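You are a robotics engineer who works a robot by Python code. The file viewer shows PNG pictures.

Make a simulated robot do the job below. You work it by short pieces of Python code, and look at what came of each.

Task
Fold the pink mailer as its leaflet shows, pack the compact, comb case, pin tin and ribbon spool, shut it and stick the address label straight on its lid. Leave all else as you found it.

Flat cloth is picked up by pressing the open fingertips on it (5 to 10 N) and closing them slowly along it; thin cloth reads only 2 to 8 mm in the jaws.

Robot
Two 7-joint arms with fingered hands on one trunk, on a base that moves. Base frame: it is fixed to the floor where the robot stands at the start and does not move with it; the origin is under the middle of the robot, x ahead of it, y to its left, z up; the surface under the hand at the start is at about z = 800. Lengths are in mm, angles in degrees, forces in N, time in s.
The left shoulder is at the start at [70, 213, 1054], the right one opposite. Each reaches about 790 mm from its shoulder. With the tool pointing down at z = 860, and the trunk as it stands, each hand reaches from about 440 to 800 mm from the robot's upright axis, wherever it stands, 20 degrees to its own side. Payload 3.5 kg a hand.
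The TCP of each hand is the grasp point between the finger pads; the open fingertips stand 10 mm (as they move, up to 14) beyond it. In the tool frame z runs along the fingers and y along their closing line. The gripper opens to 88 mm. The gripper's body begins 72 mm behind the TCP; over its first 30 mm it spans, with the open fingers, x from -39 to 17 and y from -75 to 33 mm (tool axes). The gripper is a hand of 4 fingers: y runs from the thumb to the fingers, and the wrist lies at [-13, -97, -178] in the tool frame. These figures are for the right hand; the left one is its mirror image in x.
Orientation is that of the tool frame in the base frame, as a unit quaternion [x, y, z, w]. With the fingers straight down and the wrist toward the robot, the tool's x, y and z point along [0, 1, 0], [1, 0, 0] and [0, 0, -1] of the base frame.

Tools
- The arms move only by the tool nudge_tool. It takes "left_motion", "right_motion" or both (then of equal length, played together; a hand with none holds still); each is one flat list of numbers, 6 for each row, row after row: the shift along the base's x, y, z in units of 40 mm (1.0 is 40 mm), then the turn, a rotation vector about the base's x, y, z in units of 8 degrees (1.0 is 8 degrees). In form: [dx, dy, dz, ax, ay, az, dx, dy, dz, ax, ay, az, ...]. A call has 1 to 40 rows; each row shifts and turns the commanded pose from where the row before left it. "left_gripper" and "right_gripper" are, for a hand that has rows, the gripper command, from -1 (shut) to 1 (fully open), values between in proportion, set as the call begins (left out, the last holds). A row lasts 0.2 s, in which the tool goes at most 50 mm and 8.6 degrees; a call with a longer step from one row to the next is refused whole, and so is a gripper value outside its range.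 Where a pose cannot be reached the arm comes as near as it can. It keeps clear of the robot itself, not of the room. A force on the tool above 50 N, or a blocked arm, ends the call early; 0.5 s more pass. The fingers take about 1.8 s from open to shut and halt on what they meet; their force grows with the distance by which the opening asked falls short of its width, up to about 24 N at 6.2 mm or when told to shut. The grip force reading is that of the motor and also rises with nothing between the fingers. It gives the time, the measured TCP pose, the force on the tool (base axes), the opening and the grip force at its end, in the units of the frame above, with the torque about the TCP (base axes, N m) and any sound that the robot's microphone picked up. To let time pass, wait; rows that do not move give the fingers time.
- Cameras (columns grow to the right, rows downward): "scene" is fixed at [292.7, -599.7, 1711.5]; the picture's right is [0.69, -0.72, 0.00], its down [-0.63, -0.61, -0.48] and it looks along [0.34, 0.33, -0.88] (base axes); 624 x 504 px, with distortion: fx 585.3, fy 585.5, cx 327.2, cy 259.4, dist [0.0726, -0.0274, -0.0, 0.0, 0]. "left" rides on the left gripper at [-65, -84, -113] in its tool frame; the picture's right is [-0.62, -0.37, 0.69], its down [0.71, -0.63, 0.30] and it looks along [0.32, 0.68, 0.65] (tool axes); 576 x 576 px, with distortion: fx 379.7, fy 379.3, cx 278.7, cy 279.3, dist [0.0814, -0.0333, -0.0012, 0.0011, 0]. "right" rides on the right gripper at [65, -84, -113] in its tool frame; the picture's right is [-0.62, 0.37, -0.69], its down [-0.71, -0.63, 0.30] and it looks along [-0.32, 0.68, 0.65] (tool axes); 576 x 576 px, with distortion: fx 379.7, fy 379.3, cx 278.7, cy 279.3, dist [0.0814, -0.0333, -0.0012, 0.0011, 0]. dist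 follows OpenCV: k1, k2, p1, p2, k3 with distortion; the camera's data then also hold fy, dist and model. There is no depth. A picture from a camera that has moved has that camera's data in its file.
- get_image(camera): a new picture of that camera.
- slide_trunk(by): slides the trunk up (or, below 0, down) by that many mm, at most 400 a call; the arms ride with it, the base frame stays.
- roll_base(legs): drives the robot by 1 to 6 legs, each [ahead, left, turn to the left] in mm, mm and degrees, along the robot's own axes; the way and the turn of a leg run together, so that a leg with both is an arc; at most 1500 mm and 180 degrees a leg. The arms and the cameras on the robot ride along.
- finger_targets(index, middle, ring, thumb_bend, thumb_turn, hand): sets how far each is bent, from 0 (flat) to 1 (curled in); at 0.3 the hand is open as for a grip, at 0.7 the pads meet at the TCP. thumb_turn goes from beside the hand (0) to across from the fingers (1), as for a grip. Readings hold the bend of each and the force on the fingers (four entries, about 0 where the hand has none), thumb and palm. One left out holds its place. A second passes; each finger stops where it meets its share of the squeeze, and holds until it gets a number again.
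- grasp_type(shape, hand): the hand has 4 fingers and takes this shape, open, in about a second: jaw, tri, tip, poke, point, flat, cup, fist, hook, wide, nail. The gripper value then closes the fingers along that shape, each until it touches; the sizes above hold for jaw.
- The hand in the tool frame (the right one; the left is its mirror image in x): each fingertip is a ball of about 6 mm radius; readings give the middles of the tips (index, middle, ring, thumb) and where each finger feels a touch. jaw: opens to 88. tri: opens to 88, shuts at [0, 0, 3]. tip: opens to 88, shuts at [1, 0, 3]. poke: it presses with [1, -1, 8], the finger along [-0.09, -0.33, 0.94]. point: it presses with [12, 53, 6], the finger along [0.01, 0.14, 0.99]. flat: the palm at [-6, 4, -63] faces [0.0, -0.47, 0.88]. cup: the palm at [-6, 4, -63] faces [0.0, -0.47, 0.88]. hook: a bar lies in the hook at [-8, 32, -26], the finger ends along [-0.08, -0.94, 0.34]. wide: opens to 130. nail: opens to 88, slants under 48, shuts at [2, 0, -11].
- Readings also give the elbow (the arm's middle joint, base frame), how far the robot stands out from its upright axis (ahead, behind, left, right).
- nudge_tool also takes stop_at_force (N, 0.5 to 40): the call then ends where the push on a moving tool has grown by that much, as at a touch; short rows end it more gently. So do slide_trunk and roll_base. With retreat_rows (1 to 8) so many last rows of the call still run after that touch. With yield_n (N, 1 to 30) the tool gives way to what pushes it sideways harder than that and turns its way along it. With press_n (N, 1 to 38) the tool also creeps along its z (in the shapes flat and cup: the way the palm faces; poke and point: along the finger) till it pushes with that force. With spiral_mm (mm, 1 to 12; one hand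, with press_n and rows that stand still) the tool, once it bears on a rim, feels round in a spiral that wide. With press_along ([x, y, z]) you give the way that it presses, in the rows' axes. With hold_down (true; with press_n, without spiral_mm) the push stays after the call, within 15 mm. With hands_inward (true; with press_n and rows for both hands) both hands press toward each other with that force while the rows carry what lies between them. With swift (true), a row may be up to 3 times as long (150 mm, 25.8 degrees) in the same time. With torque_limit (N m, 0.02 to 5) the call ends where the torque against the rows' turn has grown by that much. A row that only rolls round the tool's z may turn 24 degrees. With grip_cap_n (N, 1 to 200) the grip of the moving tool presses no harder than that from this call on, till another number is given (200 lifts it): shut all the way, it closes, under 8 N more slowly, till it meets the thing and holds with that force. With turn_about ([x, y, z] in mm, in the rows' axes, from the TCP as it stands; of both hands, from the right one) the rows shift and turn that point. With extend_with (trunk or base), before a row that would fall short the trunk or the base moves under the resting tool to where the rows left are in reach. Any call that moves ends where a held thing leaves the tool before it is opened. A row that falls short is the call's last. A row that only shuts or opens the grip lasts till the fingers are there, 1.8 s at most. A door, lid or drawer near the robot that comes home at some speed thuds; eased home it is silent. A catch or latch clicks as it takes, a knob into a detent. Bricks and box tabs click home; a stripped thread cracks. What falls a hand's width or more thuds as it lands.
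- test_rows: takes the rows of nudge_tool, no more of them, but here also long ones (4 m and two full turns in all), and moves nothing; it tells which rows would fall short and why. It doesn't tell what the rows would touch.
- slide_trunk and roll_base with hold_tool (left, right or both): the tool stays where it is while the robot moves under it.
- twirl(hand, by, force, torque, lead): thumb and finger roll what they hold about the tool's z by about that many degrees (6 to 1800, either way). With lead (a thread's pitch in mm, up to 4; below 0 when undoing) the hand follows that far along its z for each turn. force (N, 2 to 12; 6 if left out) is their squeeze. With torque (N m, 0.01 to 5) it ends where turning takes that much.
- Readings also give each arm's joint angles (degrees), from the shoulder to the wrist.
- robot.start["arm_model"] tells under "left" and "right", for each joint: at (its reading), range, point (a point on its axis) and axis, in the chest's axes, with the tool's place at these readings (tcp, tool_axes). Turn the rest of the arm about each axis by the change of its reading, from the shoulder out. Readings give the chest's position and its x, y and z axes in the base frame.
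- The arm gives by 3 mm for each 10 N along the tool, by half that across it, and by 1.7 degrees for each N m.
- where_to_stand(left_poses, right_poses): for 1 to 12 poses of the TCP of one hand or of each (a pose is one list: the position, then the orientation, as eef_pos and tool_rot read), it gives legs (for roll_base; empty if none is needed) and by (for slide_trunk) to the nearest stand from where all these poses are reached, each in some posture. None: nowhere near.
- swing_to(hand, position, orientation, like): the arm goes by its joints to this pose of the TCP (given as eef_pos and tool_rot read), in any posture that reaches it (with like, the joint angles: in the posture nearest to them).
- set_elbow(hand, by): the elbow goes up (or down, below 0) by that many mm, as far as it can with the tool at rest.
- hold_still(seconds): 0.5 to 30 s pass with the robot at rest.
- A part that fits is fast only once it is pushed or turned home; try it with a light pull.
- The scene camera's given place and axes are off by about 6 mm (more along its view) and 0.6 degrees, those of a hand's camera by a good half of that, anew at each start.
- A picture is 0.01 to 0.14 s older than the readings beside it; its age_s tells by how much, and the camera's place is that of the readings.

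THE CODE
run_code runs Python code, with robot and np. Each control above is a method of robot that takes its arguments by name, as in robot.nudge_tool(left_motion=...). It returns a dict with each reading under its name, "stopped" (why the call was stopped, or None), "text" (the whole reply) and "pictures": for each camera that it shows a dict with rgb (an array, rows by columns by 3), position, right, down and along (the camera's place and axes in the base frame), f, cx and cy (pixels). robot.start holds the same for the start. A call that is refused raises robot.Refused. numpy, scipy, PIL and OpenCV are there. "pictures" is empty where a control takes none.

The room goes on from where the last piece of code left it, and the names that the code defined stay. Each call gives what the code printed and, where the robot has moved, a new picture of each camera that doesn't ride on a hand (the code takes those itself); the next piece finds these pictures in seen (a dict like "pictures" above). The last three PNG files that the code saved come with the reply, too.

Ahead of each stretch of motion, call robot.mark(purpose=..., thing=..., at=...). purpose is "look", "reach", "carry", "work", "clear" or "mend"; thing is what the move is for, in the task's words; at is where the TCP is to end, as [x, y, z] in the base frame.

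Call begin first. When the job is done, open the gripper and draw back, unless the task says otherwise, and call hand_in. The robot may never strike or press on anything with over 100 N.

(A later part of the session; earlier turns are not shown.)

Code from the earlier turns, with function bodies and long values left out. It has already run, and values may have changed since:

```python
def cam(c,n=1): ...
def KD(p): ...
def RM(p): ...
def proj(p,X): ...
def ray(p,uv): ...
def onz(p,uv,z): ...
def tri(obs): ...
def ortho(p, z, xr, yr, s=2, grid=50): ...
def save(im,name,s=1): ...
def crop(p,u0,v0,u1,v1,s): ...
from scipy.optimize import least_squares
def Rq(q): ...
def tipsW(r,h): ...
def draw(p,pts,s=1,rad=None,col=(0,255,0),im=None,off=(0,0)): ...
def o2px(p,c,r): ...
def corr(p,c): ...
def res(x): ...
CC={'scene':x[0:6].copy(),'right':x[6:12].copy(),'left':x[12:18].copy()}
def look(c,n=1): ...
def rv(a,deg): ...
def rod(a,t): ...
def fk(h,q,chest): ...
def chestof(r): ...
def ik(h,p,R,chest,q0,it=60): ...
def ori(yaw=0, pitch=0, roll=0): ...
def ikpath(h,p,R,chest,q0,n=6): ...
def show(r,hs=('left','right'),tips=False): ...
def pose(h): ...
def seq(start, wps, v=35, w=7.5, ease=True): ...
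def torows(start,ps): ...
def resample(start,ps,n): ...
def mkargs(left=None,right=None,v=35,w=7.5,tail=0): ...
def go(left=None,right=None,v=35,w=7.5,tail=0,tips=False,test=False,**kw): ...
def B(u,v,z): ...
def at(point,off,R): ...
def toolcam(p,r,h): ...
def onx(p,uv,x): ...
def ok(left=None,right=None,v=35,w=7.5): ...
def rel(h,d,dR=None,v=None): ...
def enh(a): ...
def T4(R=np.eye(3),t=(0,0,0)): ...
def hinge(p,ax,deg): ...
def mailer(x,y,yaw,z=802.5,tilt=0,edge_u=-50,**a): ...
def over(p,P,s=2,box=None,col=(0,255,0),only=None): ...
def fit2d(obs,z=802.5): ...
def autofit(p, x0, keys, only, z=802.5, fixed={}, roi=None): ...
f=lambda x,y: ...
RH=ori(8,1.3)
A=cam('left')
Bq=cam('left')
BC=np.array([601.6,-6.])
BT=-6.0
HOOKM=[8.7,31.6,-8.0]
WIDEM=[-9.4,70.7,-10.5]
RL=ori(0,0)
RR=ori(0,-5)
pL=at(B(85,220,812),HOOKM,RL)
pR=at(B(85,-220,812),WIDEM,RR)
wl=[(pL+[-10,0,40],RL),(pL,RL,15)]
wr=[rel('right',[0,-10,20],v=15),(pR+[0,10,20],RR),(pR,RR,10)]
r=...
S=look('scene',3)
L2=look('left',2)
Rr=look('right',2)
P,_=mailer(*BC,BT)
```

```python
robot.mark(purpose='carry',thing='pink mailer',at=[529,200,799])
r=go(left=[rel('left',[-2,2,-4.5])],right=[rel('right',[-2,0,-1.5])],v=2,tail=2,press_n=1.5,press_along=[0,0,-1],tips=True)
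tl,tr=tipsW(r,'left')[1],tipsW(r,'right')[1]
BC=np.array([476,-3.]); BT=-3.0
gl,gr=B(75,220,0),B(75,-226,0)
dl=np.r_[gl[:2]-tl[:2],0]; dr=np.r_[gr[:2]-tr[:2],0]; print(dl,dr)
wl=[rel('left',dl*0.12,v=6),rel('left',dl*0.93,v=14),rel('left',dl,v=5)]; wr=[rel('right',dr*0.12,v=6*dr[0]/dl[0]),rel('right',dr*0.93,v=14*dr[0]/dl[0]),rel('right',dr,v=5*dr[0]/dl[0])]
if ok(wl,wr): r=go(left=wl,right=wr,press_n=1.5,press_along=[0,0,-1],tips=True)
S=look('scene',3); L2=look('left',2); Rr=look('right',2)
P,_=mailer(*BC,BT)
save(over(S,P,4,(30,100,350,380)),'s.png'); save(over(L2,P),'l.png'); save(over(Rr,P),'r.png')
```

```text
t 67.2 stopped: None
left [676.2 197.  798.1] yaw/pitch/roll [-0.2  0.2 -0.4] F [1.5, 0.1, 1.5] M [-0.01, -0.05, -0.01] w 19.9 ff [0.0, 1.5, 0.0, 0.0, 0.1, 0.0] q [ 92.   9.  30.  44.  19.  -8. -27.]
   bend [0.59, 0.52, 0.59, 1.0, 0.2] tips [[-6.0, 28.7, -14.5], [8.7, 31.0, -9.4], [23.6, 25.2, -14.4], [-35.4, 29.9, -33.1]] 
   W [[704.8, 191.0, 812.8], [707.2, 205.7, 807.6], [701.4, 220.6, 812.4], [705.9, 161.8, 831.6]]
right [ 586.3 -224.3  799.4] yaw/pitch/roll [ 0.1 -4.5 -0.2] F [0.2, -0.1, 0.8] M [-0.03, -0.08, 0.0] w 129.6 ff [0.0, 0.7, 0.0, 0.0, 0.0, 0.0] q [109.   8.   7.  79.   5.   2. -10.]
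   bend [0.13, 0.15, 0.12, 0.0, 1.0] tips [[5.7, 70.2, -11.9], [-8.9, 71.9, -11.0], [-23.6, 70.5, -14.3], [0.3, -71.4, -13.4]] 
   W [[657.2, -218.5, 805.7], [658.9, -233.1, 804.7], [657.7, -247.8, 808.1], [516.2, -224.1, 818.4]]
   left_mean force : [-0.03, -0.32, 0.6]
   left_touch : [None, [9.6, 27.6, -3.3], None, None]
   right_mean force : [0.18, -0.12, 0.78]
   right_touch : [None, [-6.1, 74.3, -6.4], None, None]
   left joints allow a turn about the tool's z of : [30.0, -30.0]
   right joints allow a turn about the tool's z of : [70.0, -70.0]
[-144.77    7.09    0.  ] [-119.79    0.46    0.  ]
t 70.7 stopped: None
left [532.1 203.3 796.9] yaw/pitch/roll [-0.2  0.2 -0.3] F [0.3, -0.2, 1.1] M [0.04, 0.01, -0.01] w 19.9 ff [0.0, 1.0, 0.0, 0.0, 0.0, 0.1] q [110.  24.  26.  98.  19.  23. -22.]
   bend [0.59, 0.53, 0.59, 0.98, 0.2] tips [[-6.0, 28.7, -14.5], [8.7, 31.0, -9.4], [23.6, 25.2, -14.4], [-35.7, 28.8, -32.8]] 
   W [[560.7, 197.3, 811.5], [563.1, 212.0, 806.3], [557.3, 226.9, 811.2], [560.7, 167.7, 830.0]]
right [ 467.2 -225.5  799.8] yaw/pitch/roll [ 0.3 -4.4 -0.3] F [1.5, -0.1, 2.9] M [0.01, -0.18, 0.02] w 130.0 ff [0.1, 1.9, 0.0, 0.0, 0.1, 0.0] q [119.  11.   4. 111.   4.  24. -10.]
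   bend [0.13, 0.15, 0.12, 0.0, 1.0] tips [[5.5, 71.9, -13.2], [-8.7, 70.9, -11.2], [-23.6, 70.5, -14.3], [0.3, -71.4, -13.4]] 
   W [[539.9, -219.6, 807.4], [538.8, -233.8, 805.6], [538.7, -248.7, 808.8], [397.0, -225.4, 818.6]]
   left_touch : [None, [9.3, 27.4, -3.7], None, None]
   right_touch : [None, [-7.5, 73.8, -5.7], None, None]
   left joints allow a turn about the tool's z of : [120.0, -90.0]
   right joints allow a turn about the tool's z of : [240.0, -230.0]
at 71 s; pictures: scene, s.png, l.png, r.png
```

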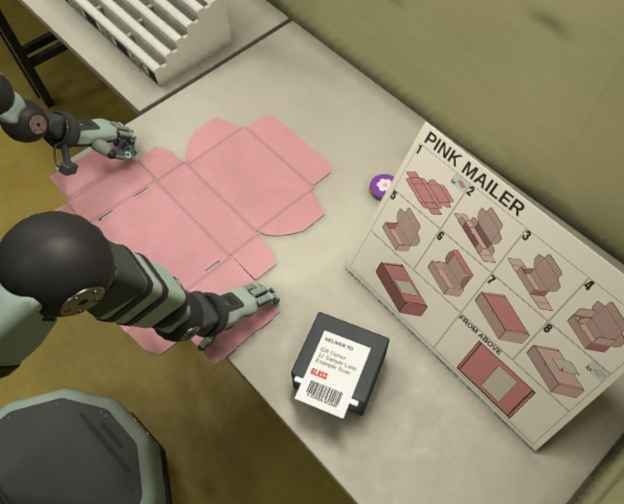

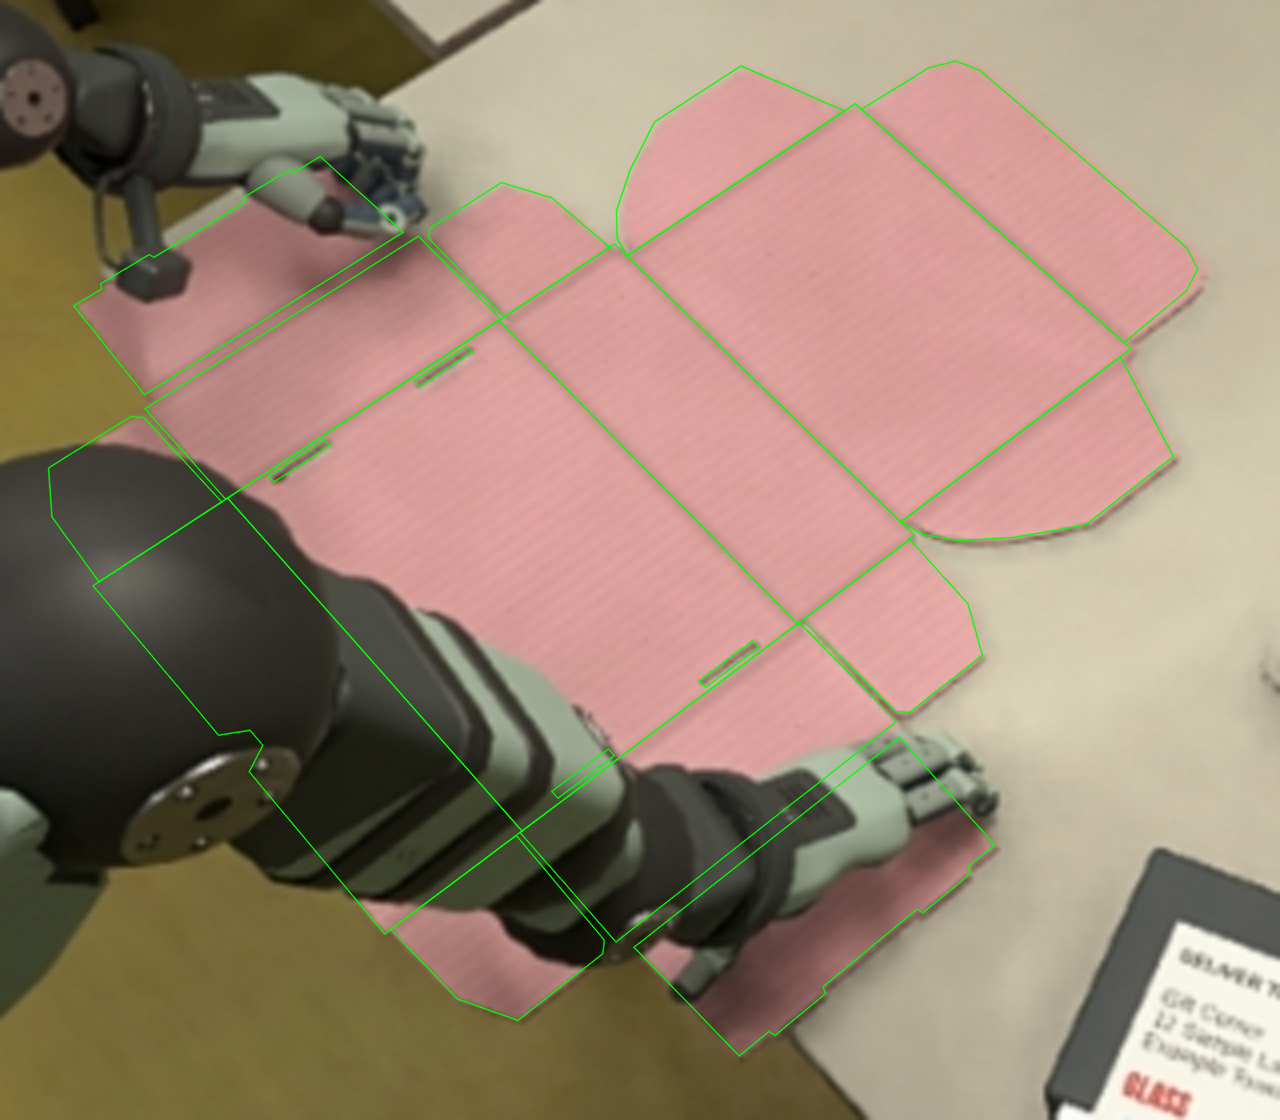

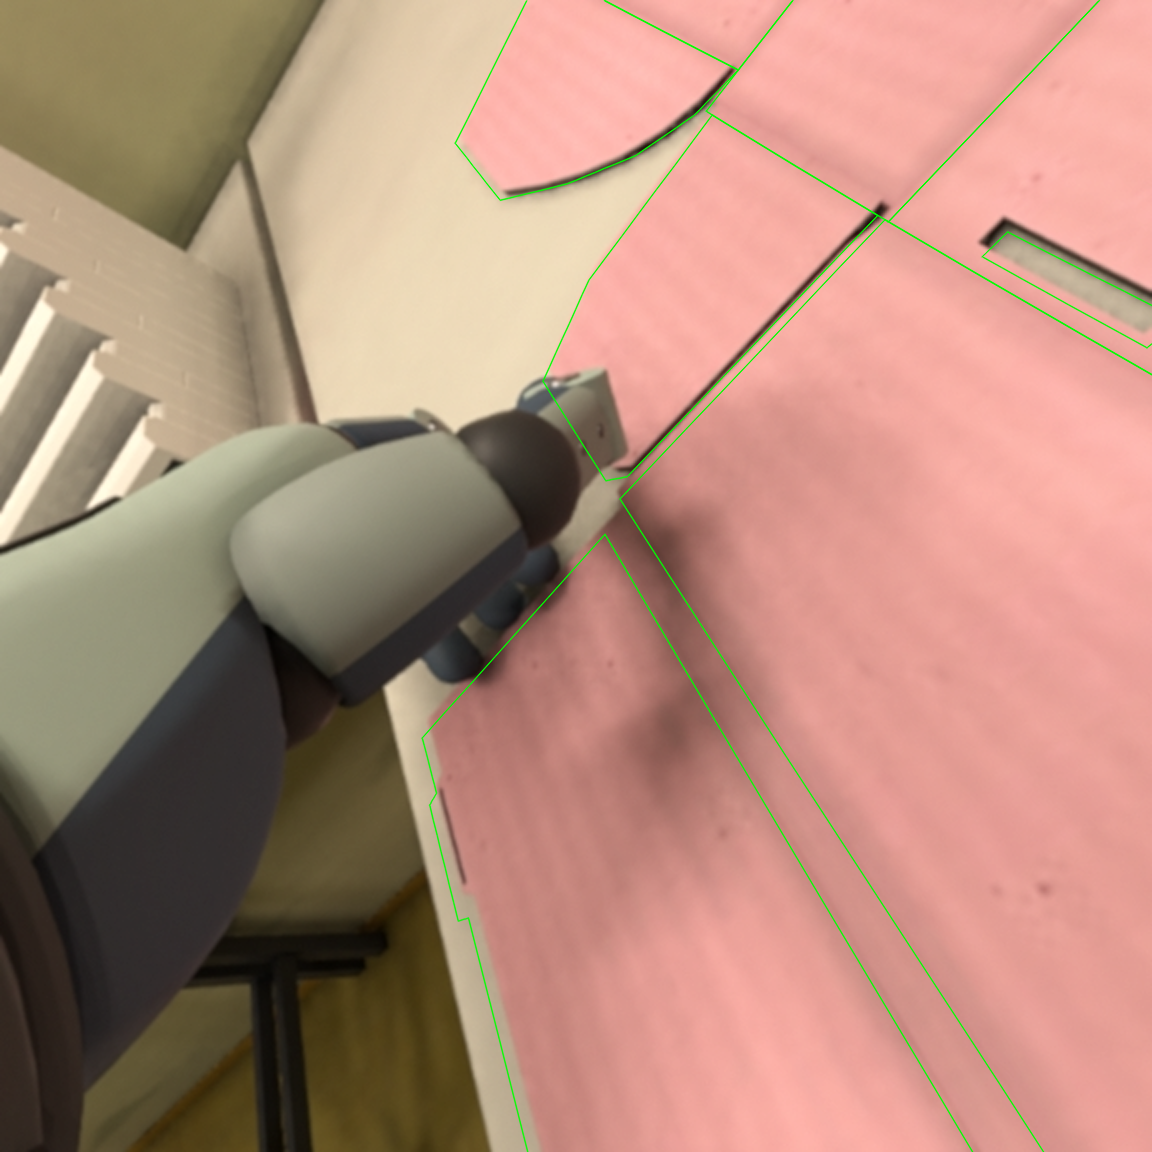

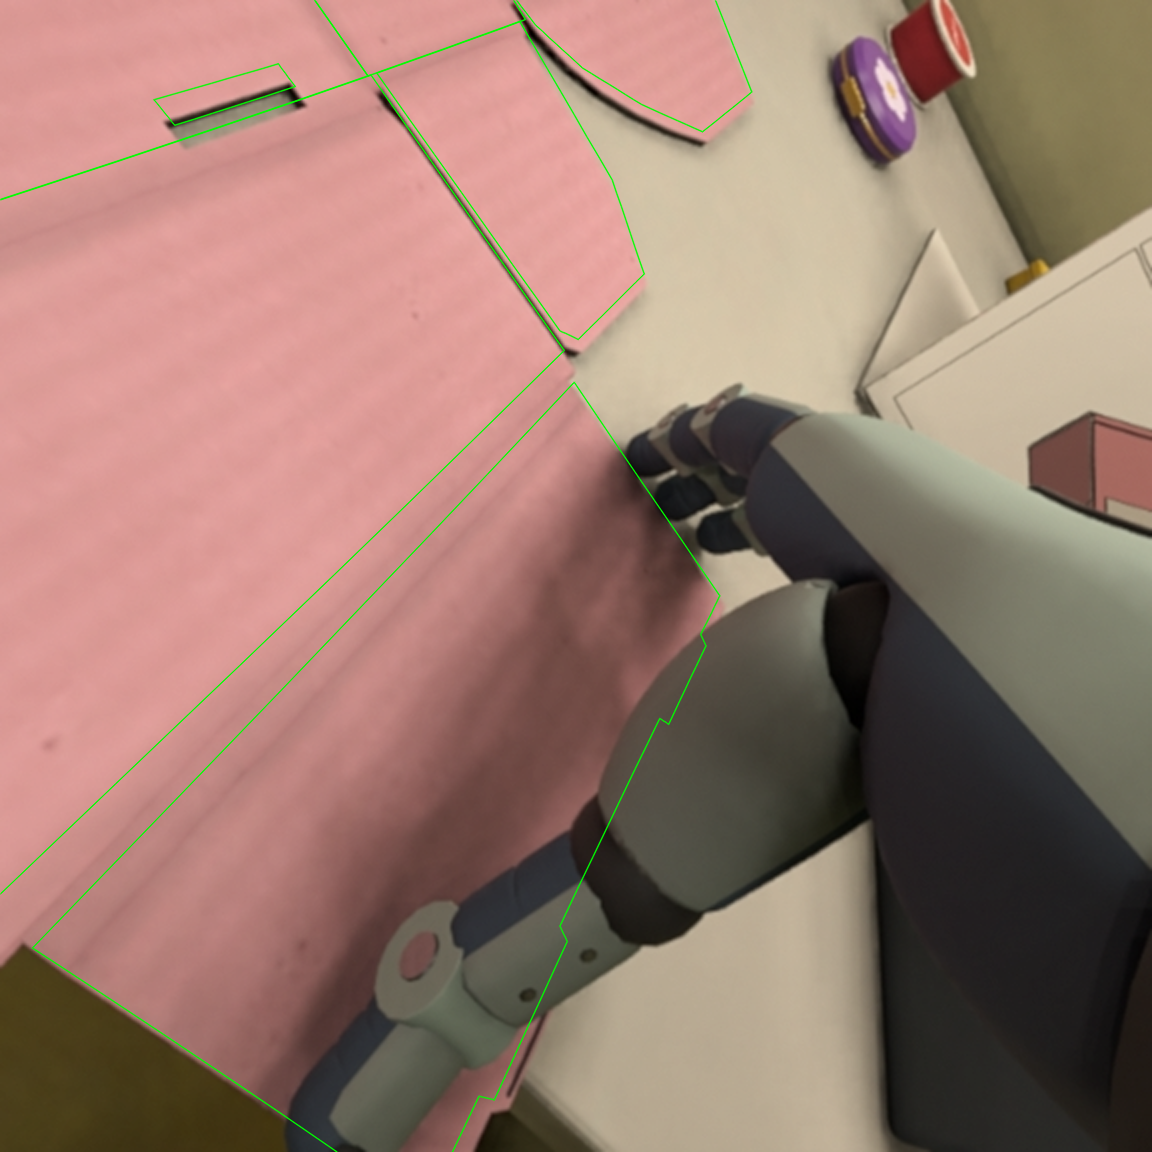

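```python
BC=np.array([476.3,-5.]); BT=-3.0
VAX=rv([0,0,1],BT)@np.array([0,-1.,0])   # turning about this lifts the far side
EDGE=B(-50.5,0,800)
def tipped(p,R,a): Q=rv(VAX,a); return EDGE+Q@(np.array(p)-EDGE),Q@R
RH=ori(10,1); pH=B(-37,-25,811.5)
wr=[rel('right',[6,5,25],v=15),(pH+[0,0,22],RH),(pH,RH,8)]
print(ok(right=wr+[tipped(pH,RH,a) for a in(8,16,24)]))
HOOKI=[-6.5,28,-13.6]
for tilt,pi in((20,-3),(24,0),(24,3)):
    RL=ori(-10,pi); e,_=tipped(B(273+16,118,803-12),np.eye(3),tilt-3)
    pL=at(e,HOOKI,RL); print(tilt,pi,pL,ok(left=[rel('left',[6,0,30]),([640,130,970],RL),(pL+[0,0,50],RL),(pL,RL)]))
```

```text
True
TEST: left hand would fall short: row 10, 12 (row 10: the arm is stretched; short by 24.0 mm and 0.0 degrees; no clear posture reaches the last pose from here; it does with the base 100.0 mm ahead and 0.0 to the left; with extend_with the robot looks for a place from which the rows are in reach)
left fingertips at the last pose, as now bent (base frame): [[759.0, 98.0, 890.0], [764.0, 113.0, 885.0], [762.0, 128.0, 890.0], [756.0, 69.0, 909.0]]
20 -3 [731.78 109.73 878.54] False
TEST: left hand would fall short: row 10, 12 (row 10: the arm is stretched; short by 6.0 mm and 0.0 degrees; no clear posture reaches the last pose from here; it does with the base 100.0 mm ahead and 0.0 to the left; it does with the tool turned by [-5.0, -30.0, 0.0] degrees about the base axes; with extend_with the robot looks for a place from which the rows are in reach)
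left fingertips at the last pose, as now bent (base frame): [[752.0, 98.0, 912.0], [757.0, 113.0, 907.0], [755.0, 128.0, 912.0], [748.0, 69.0, 931.0]]
24 0 [725.34 109.99 899.66] False
24 3 [726.07 109.86 898.22] True
at 71 s; pictures: scene
```

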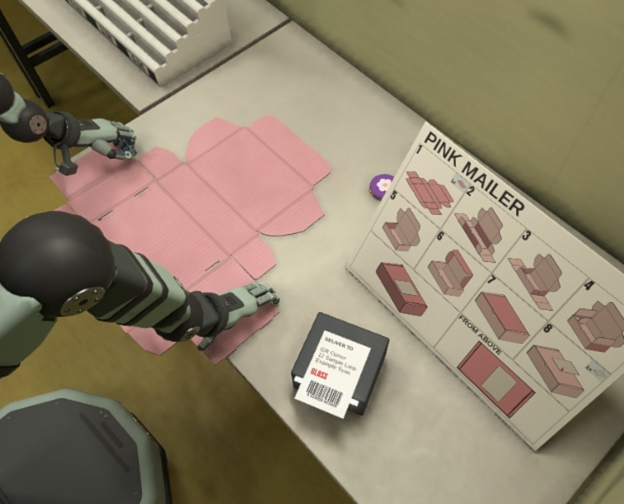

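```python
RL=ori(-10,8); e,_=tipped(B(273+16,118,803-12),np.eye(3),19); pL=at(e,HOOKI,RL); print(pL)
print(ok(left=[rel('left',[6,0,30]),([640,130,970],RL),(pL+[0,0,50],RL),(pL,RL)]))
robot.mark(purpose='reach',thing='pink mailer lid',at=[715,112,965])
wl=[rel('left',[6,0,25],v=15),([640,135,950],RL),([715,112,965],RL)]
if ok(wl,wr):
    r=go(left=wl,right=wr,right_gripper=0.35)
    r=robot.finger_targets(thumb_bend=0.0,thumb_turn=1.0,hand='left'); show(r,tips=True)
S=look('scene',3); L2=look('left',2); Rr=look('right',2)
P,_=mailer(*BC,BT)
save(over(L2,P),'l.png'); save(over(Rr,P),'r.png')
```

```text
[731.22 109.42 884.66]
True
t 74.1 stopped: None
left [715.3 111.5 964.4] yaw/pitch/roll [-9.8  7.8 -0.1] F [-1.2, 0.0, 0.2] M [0.02, 0.03, 0.02] w 19.8 ff [0.0, 0.1, 0.0, 0.0, 0.0, 0.0] q [108.   3.  31.  46.  21. -16. -29.]
right [438.8 -26.9 812.4] yaw/pitch/roll [9.7 0.7 0.2] F [-0.2, -0.1, 1.5] M [0.0, -0.05, 0.0] w 86.8 ff [0.0, 1.3, 0.1, 0.0, 0.0, 0.0] q [117. -10.  30. 111.  29.  31.  12.]
   right_touch : [None, [-8.8, 53.1, 9.3], None, None]
   left joints allow a turn about the tool's z of : [30.0, -30.0]
   right joints allow a turn about the tool's z of : [50.0, -220.0]
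t 75.4 stopped: None
left [715.1 111.5 964.6] yaw/pitch/roll [-9.8  7.8 -0.1] F [0.3, -0.5, 0.3] M [0.0, 0.0, -0.03] w 88.3 ff [0.0, 0.0, 0.1, 0.0, 0.0, 0.0] q [108.   3.  31.  46.  21. -16. -29.]
   bend [0.59, 0.53, 0.59, 0.12, 0.31] tips [[-6.0, 28.7, -14.5], [8.7, 31.0, -9.4], [23.6, 25.2, -14.4], [-69.9, -52.2, -32.0]] 
   W [[740.2, 101.1, 982.9], [745.6, 115.1, 978.1], [741.8, 130.9, 982.2], [648.0, 52.2, 989.4]]
right [438.7 -26.8 812.9] yaw/pitch/roll [9.7 0.8 0.3] F [-1.1, 0.5, 3.7] M [0.01, -0.13, 0.0] w 86.7 ff [0.0, 2.5, 0.0, 0.1, 0.0, 0.0] q [117. -10.  30. 112.  29.  31.  12.]
   bend [0.31, 0.3, 0.3, 0.11, 0.97] tips [[4.0, 48.4, 1.8], [-9.9, 50.3, 4.1], [-22.6, 50.7, -0.2], [-0.1, -51.4, 1.5]] 
   W [[485.8, -14.7, 811.8], [490.0, -28.1, 809.5], [492.5, -40.6, 813.7], [388.1, -35.5, 810.7]]
   left_mean force : [-0.13, 0.04, -0.12]
   right_mean force : [-0.36, 0.08, 1.25]
   right_touch : [None, [-7.8, 52.5, 10.7], None, None]
at 75 s; pictures: scene, l.png, r.png
```

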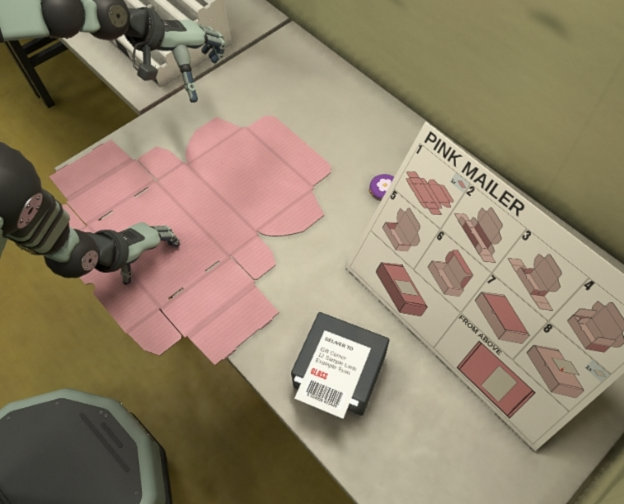

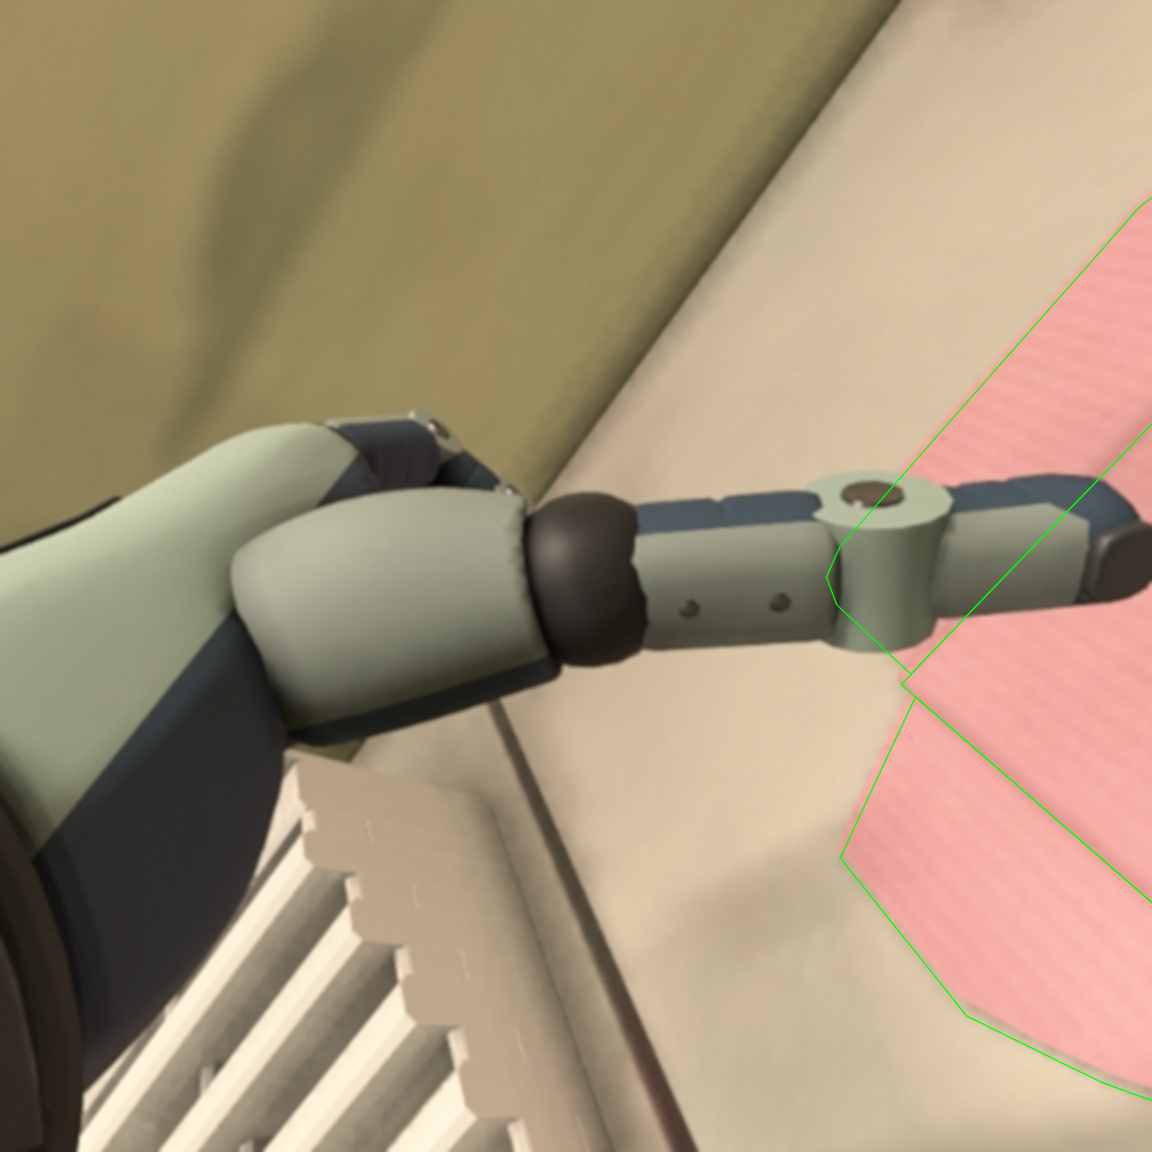

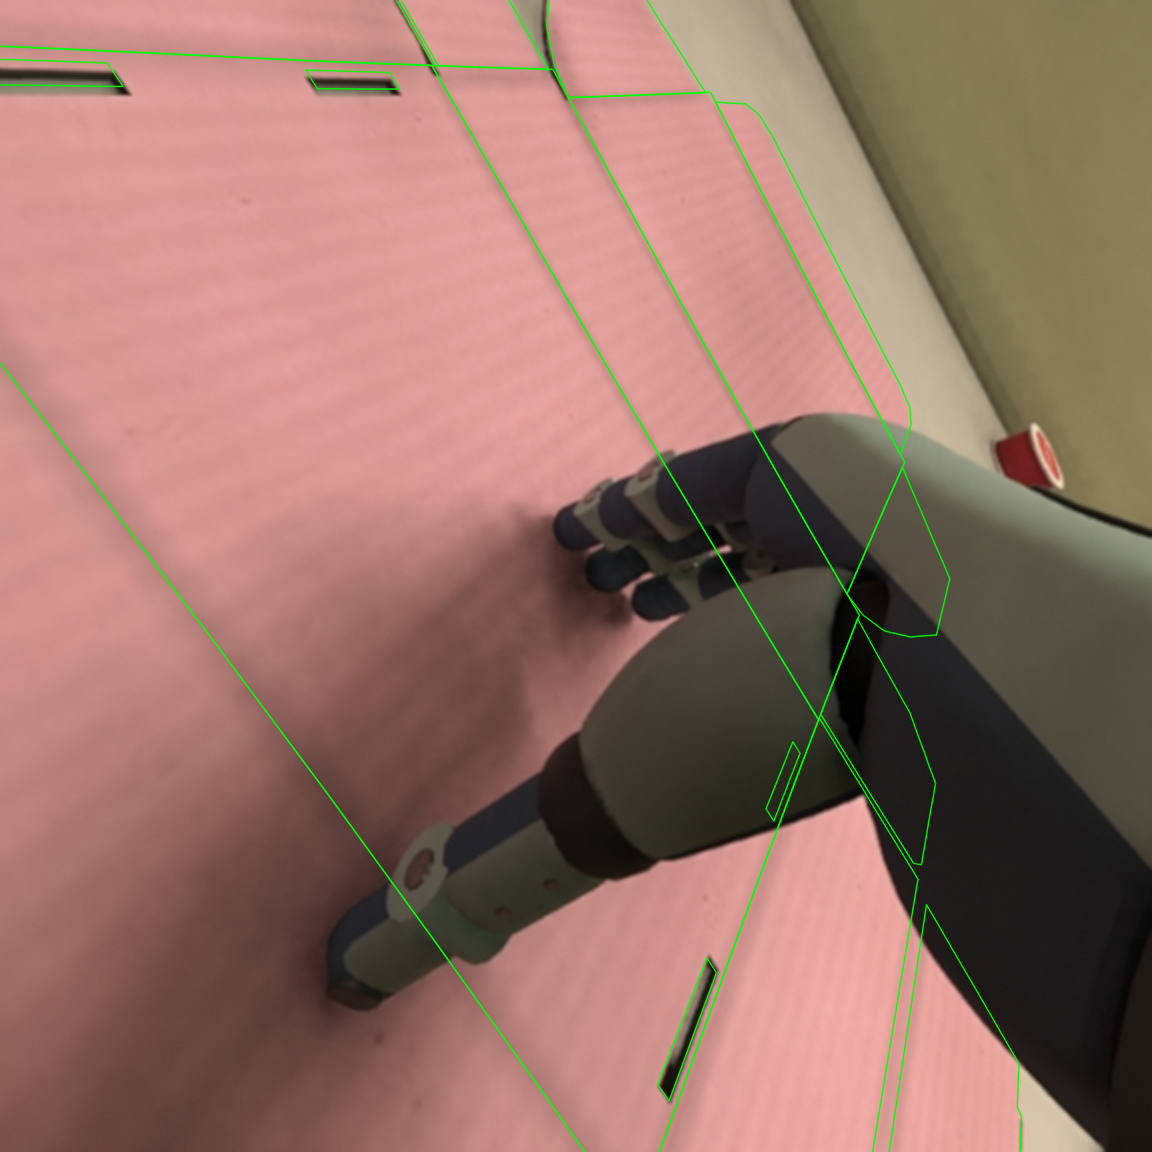

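```python
robot.mark(purpose='work',thing='pink mailer',at=list(tipped(*pose('right'),24)[0]))
pH0,RH0=pose('right')
wr=[tipped(pH0,RH0,a) for a in np.linspace(2,24,12)]
if ok(right=wr): r=go(right=wr,tail=2,tips=True)
S=look('scene',3); L2=look('left',2); Rr=look('right',2)
P,_=mailer(*BC,BT,tilt=20)
save(over(S,P,4,(30,40,350,380)),'s.png'); save(over(L2,P),'l.png'); save(over(Rr,P),'r.png')
```

```text
t 78.5 stopped: None
left [715.8 111.3 965.2] yaw/pitch/roll [-9.8  7.8 -0.1] F [0.9, -0.2, -0.1] M [0.01, 0.0, 0.02] w 79.0 ff [0.1, 0.0, 0.1, 0.0, 0.1, 0.0] q [108.   2.  31.  46.  21. -16. -29.]
   bend [0.59, 0.53, 0.59, 0.0, 0.97] tips [[-6.0, 28.7, -14.5], [8.7, 31.0, -9.4], [23.6, 25.2, -14.4], [-2.4, -66.1, -5.5]] 
   W [[740.9, 100.9, 983.5], [746.3, 114.9, 978.7], [742.5, 130.7, 982.8], [650.1, 120.2, 961.7]]
right [431.  -25.2 817.3] yaw/pitch/roll [ 9.1 23.9 -5.2] F [-0.6, 0.1, 1.6] M [-0.02, 0.1, 0.01] w 85.9 ff [0.0, 0.0, 0.1, 0.1, 2.0, 0.0] q [ 99. -17.  37. 113.  81.  61.  48.]
   bend [0.31, 0.3, 0.3, 0.14, 0.97] tips [[4.0, 48.4, 1.8], [-8.9, 50.1, 3.0], [-22.6, 50.7, -0.2], [-0.7, -54.5, -1.0]] 
   W [[474.5, -12.5, 834.9], [478.6, -24.9, 835.6], [479.9, -38.3, 840.0], [381.8, -35.7, 796.3]]
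   left_mean force : [0.03, -0.22, -0.08]
   right_mean force : [0.12, 0.09, 2.37]
   right_touch : [None, None, None, [-0.7, -55.5, 2.4]]
   right joints allow a turn about the tool's z of : [0.0, -10.0]
at 79 s; pictures: scene, s.png, l.png, r.png
```

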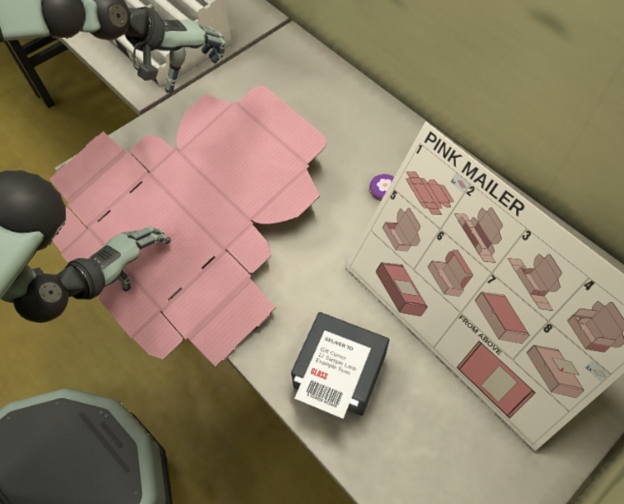

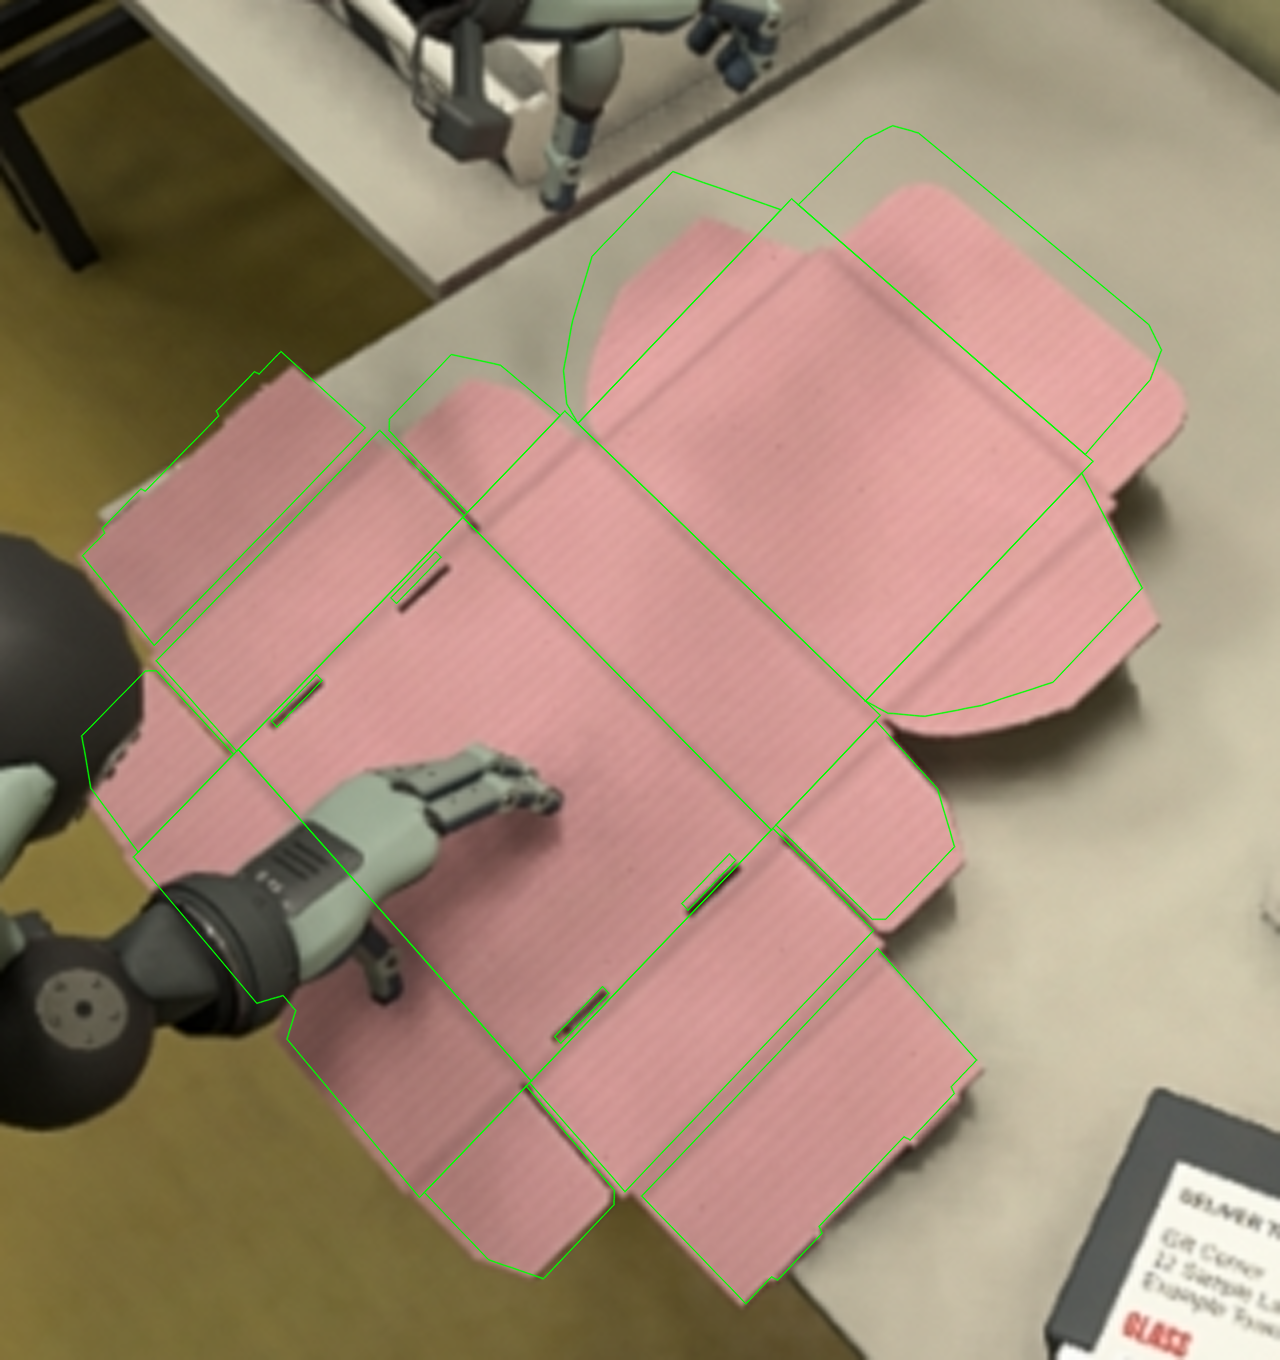

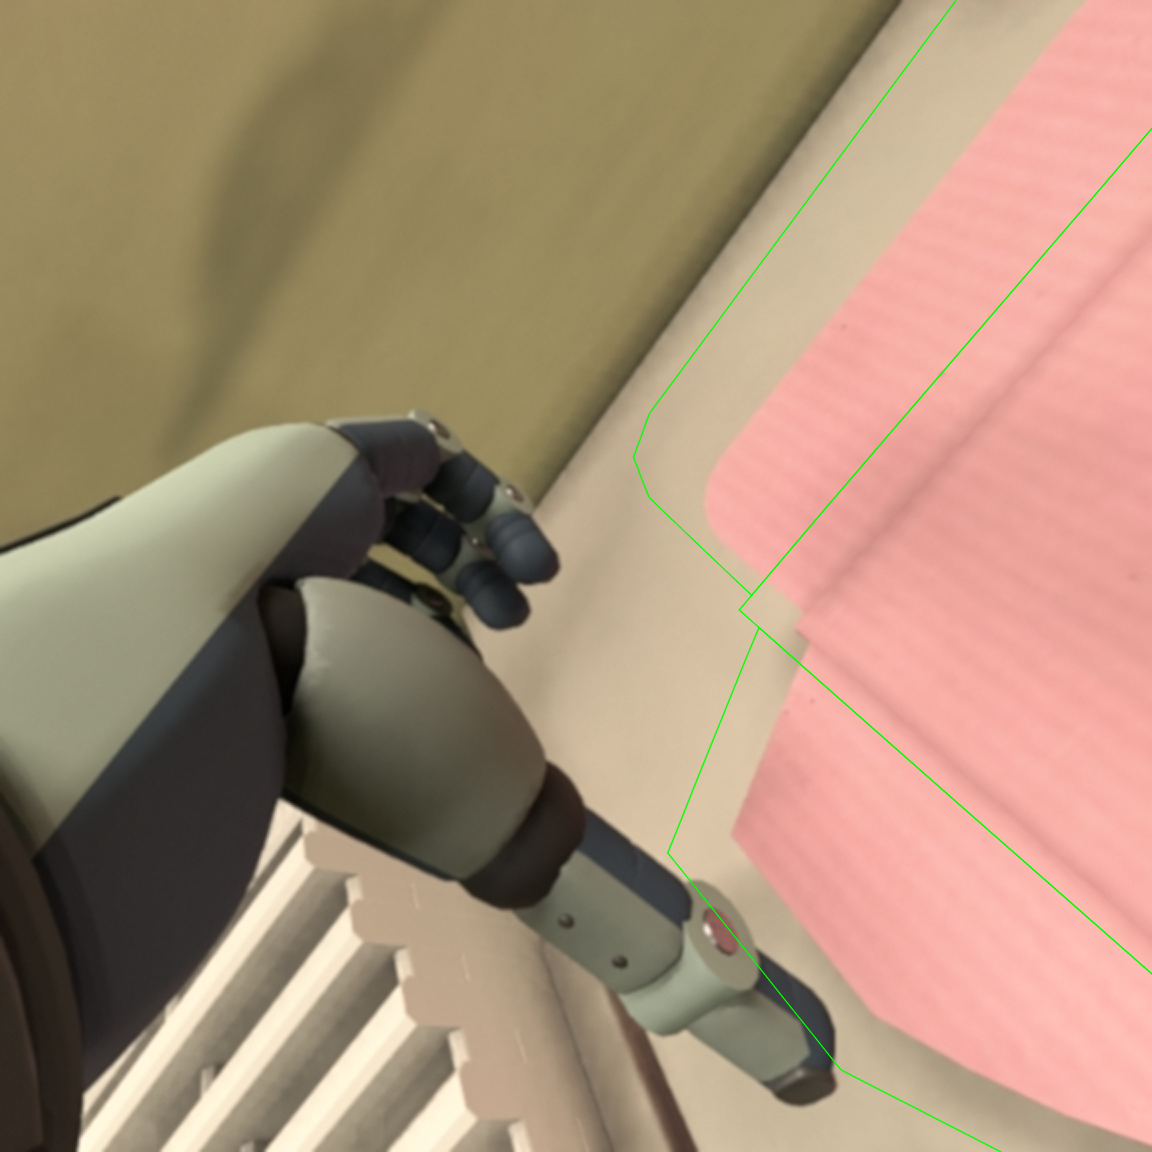

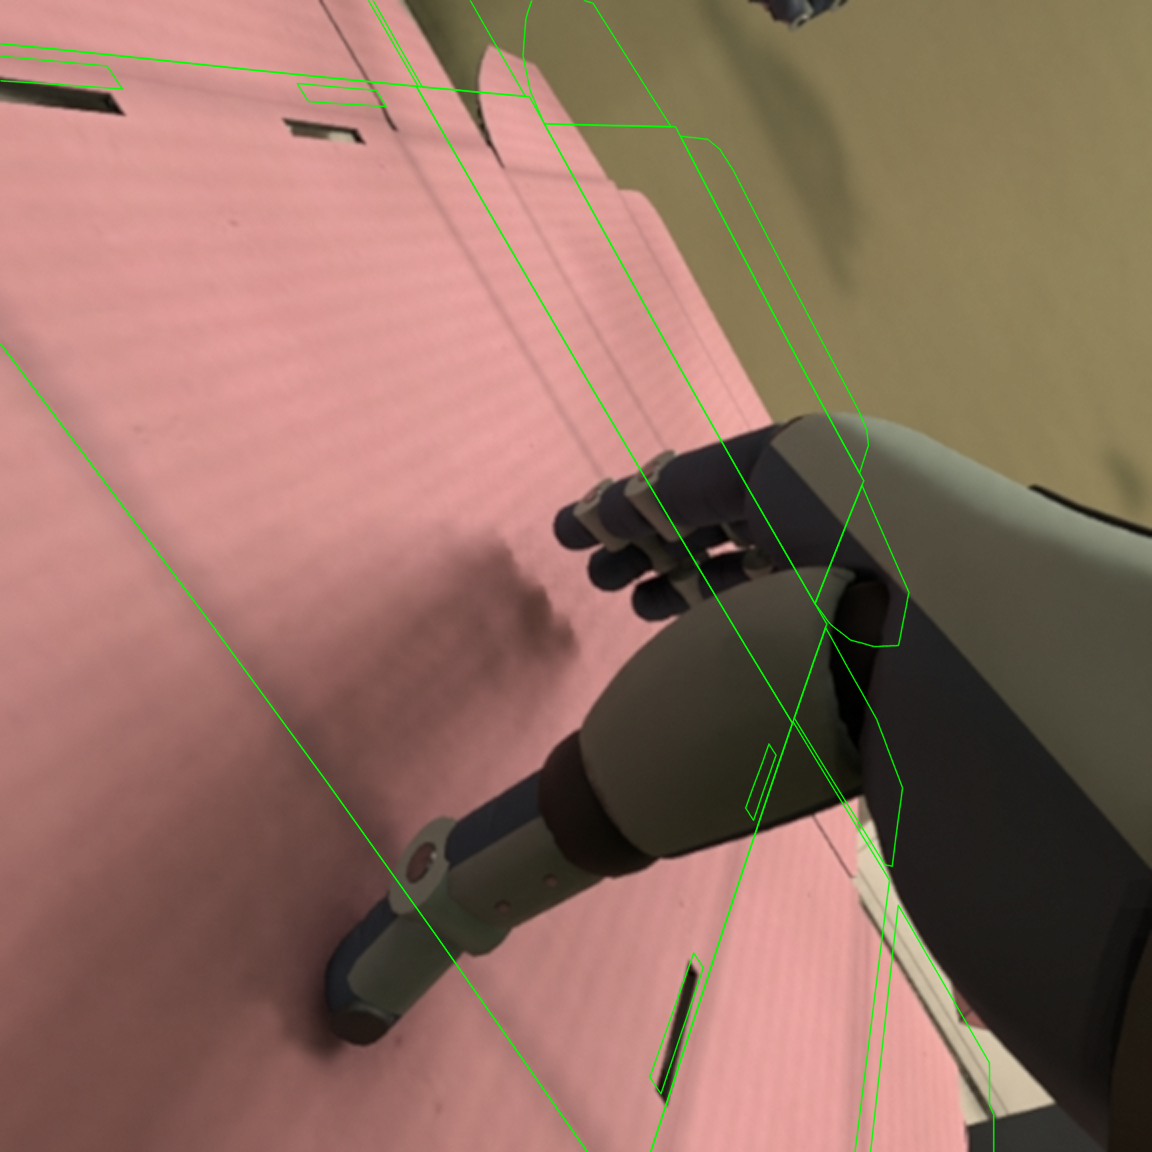

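```python
MS=dict(x=476.3,y=-5.,yaw=-3.0,tilt=0)
def pt(st_,panel,u,v,w=0):
    return (mailer(**st_)[1][panel]@np.array([u,v,w,1.]))[:3]
def fit(st_,keys,obs,prior=None):
    def rs(x):
        s=dict(st_); s.update(zip(keys,x)); M=mailer(**s)[1]; o=[]
        for pan,uv,p,px in obs:
            X=(M[pan]@np.array([uv[0],uv[1],uv[2] if len(uv)>2 else 0,1.]))[:3]; d=ray(p,[px])[0]
            o+=list(np.cross(d,X-p['position']))
        o+=[(x[i]-st_.get(k,0))/(prior or {}).get(k,50) for i,k in enumerate(keys)]
        return np.array(o)
    so=least_squares(rs,[st_.get(k,0) for k in keys]); s=dict(st_); s.update({k:float(round(v,1)) for k,v in zip(keys,so.x)})
    print(s,'res',np.linalg.norm(so.fun[:3*len(obs)].reshape(-1,3),axis=1).round(1)); return s
f=lambda x,y:(x/4+30-.5,y/4+40-.5); g=lambda x,y:(x/2-.5,y/2-.5)
MS=fit(MS,['x','y','yaw','tilt','b','lid'],[('dL',(258,163),S,f(702,218)),('dR',(258,-163),S,f(1160,626)),('lid',(285,-104),S,f(1116,505)),('floor',(39,109.5),S,f(423,588)),('floor',(39,-109.5),S,f(714,889)),('floor',(-39,109.5),S,f(297,703)),('floor',(-39,-109.5),S,f(582,1017)),('dL',(258,163),L2,g(731,835)),('lid',(285,104),L2,g(795,630)),('dL',(203,163),L2,g(876,1016)),('floor',(39,109.5),Rr,g(323,130)),('dL',(203,163),Rr,g(490,43))])
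RL=ori(-10,8)
e=pt(MS,'dL',273+14,118,-13); pL=at(e,HOOKI,RL); print(e,pL,pt(MS,'dL',273,118))
for pi in(8,10,12):
    RL=ori(-10,pi); pL=at(e,HOOKI,RL); print(pi,ok(left=[(pL+[0,0,40],RL),(pL,RL)]), 'thumb',pL+RL@np.array([-2.4,-66,-5.5]),'lid there',pt(MS,'lid',190,118),'thumb engaged',at(pt(MS,'dL',267,118,-9),HOOKI,RL)+RL@np.array([-2.4,-66,-5.5]),pt(MS,'lid',172,118))
```

```text
{'x': 475.2, 'y': -5.6, 'yaw': -3.3, 'tilt': 13.9, 'b': -0.6, 'lid': -0.2} res [2.3 0.4 0.6 1.8 1.1 0.9 0.5 1.2 1.5 3.2 1.3 0.2]
[761.53  96.09 868.05] [737.21 106.97 850.68] [744.97  97.04 877.54]
TEST: left hand would fall short: row 4, 5 (row 4: the arm is stretched; short by 11.0 mm and 0.0 degrees; the last pose is in reach with the trunk moved by -50.0 mm; with extend_with the robot looks for a place from which the rows are in reach)
left fingertips at the last pose, as now bent (base frame): [[760.0, 96.0, 867.0], [767.0, 111.0, 863.0], [764.0, 126.0, 867.0], [671.0, 117.0, 846.0]]
8 False thumb [671.68 116.09 846.94] lid there [664.26 101.69 858.72] thumb engaged [651.32 117.27 846.31] [646.76 102.7  854.64]
TEST: left hand would fall short: row 5 (row 5: the arm is stretched; short by 17.0 mm and 0.0 degrees; the last pose is in reach with the trunk moved by -50.0 mm; with extend_with the robot looks for a place from which the rows are in reach)
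left fingertips at the last pose, as now bent (base frame): [[760.0, 96.0, 867.0], [767.0, 111.0, 863.0], [764.0, 126.0, 867.0], [671.0, 117.0, 843.0]]
10 False thumb [672.46 115.95 843.75] lid there [664.26 101.69 858.72] thumb engaged [652.1  117.13 843.11] [646.76 102.7  854.64]
12 True thumb [673.35 115.8  840.58] lid there [664.26 101.69 858.72] thumb engaged [652.99 116.97 839.94] [646.76 102.7  854.64]
at 79 s; pictures: scene
```

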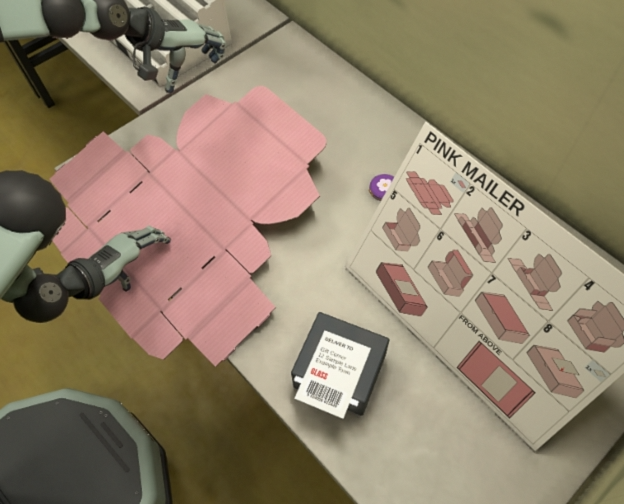

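```python
p,R=pose('right'); p2,R2=tipped(p,R,2.5)
wr=[(p2+[0,0,-3],R2,1.2)]
r=robot.finger_targets(thumb_turn=0.3,hand='left')
if ok(right=wr): r=go(right=wr,tail=1,tips=True)
S=look('scene',3); L2=look('left',2); Rr=look('right',2)
MS['tilt']=20; P,_=mailer(**MS)
save(over(S,P,4,(30,40,350,380)),'s.png'); save(over(L2,P),'l.png'); save(over(Rr,P),'r.png')
```

```text
t 81.7 stopped: None
left [715.5 111.3 965.4] yaw/pitch/roll [-9.8  7.8 -0.1] F [-0.4, -0.3, 0.0] M [-0.02, -0.02, 0.01] w 97.3 ff [0.0, 0.0, 0.0, 0.0, 0.0, 0.0] q [108.   3.  33.  46.  22. -15. -30.]
   bend [0.59, 0.53, 0.59, 0.0, 0.32] tips [[-6.0, 28.7, -14.5], [8.7, 31.0, -9.4], [23.6, 25.2, -14.4], [-77.4, -54.5, -43.9]] 
   W [[740.6, 100.9, 983.7], [746.0, 114.9, 978.9], [742.2, 130.7, 983.0], [643.3, 45.3, 1001.7]]
right [431.6 -25.1 812.9] yaw/pitch/roll [ 8.9 26.4 -5.3] F [0.1, 1.3, 2.6] M [0.01, 0.09, -0.01] w 86.6 ff [0.0, 0.0, 0.0, 0.0, 1.8, 0.0] q [ 98. -24.  31. 111.  84.  60.  59.]
   bend [0.32, 0.32, 0.3, 0.2, 0.97] tips [[4.8, 46.8, 3.1], [-9.0, 48.4, 3.3], [-22.6, 50.7, -0.2], [0.1, -57.0, -1.7]] 
   W [[473.4, -12.0, 830.4], [477.0, -25.3, 832.2], [479.6, -38.2, 837.6], [380.7, -35.2, 789.2]]
   right_touch : [None, None, None, [0.7, -57.9, 2.9]]
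   right joints allow a turn about the tool's z of : [0.0, -10.0]
at 82 s; pictures: scene, s.png, l.png, r.png
```

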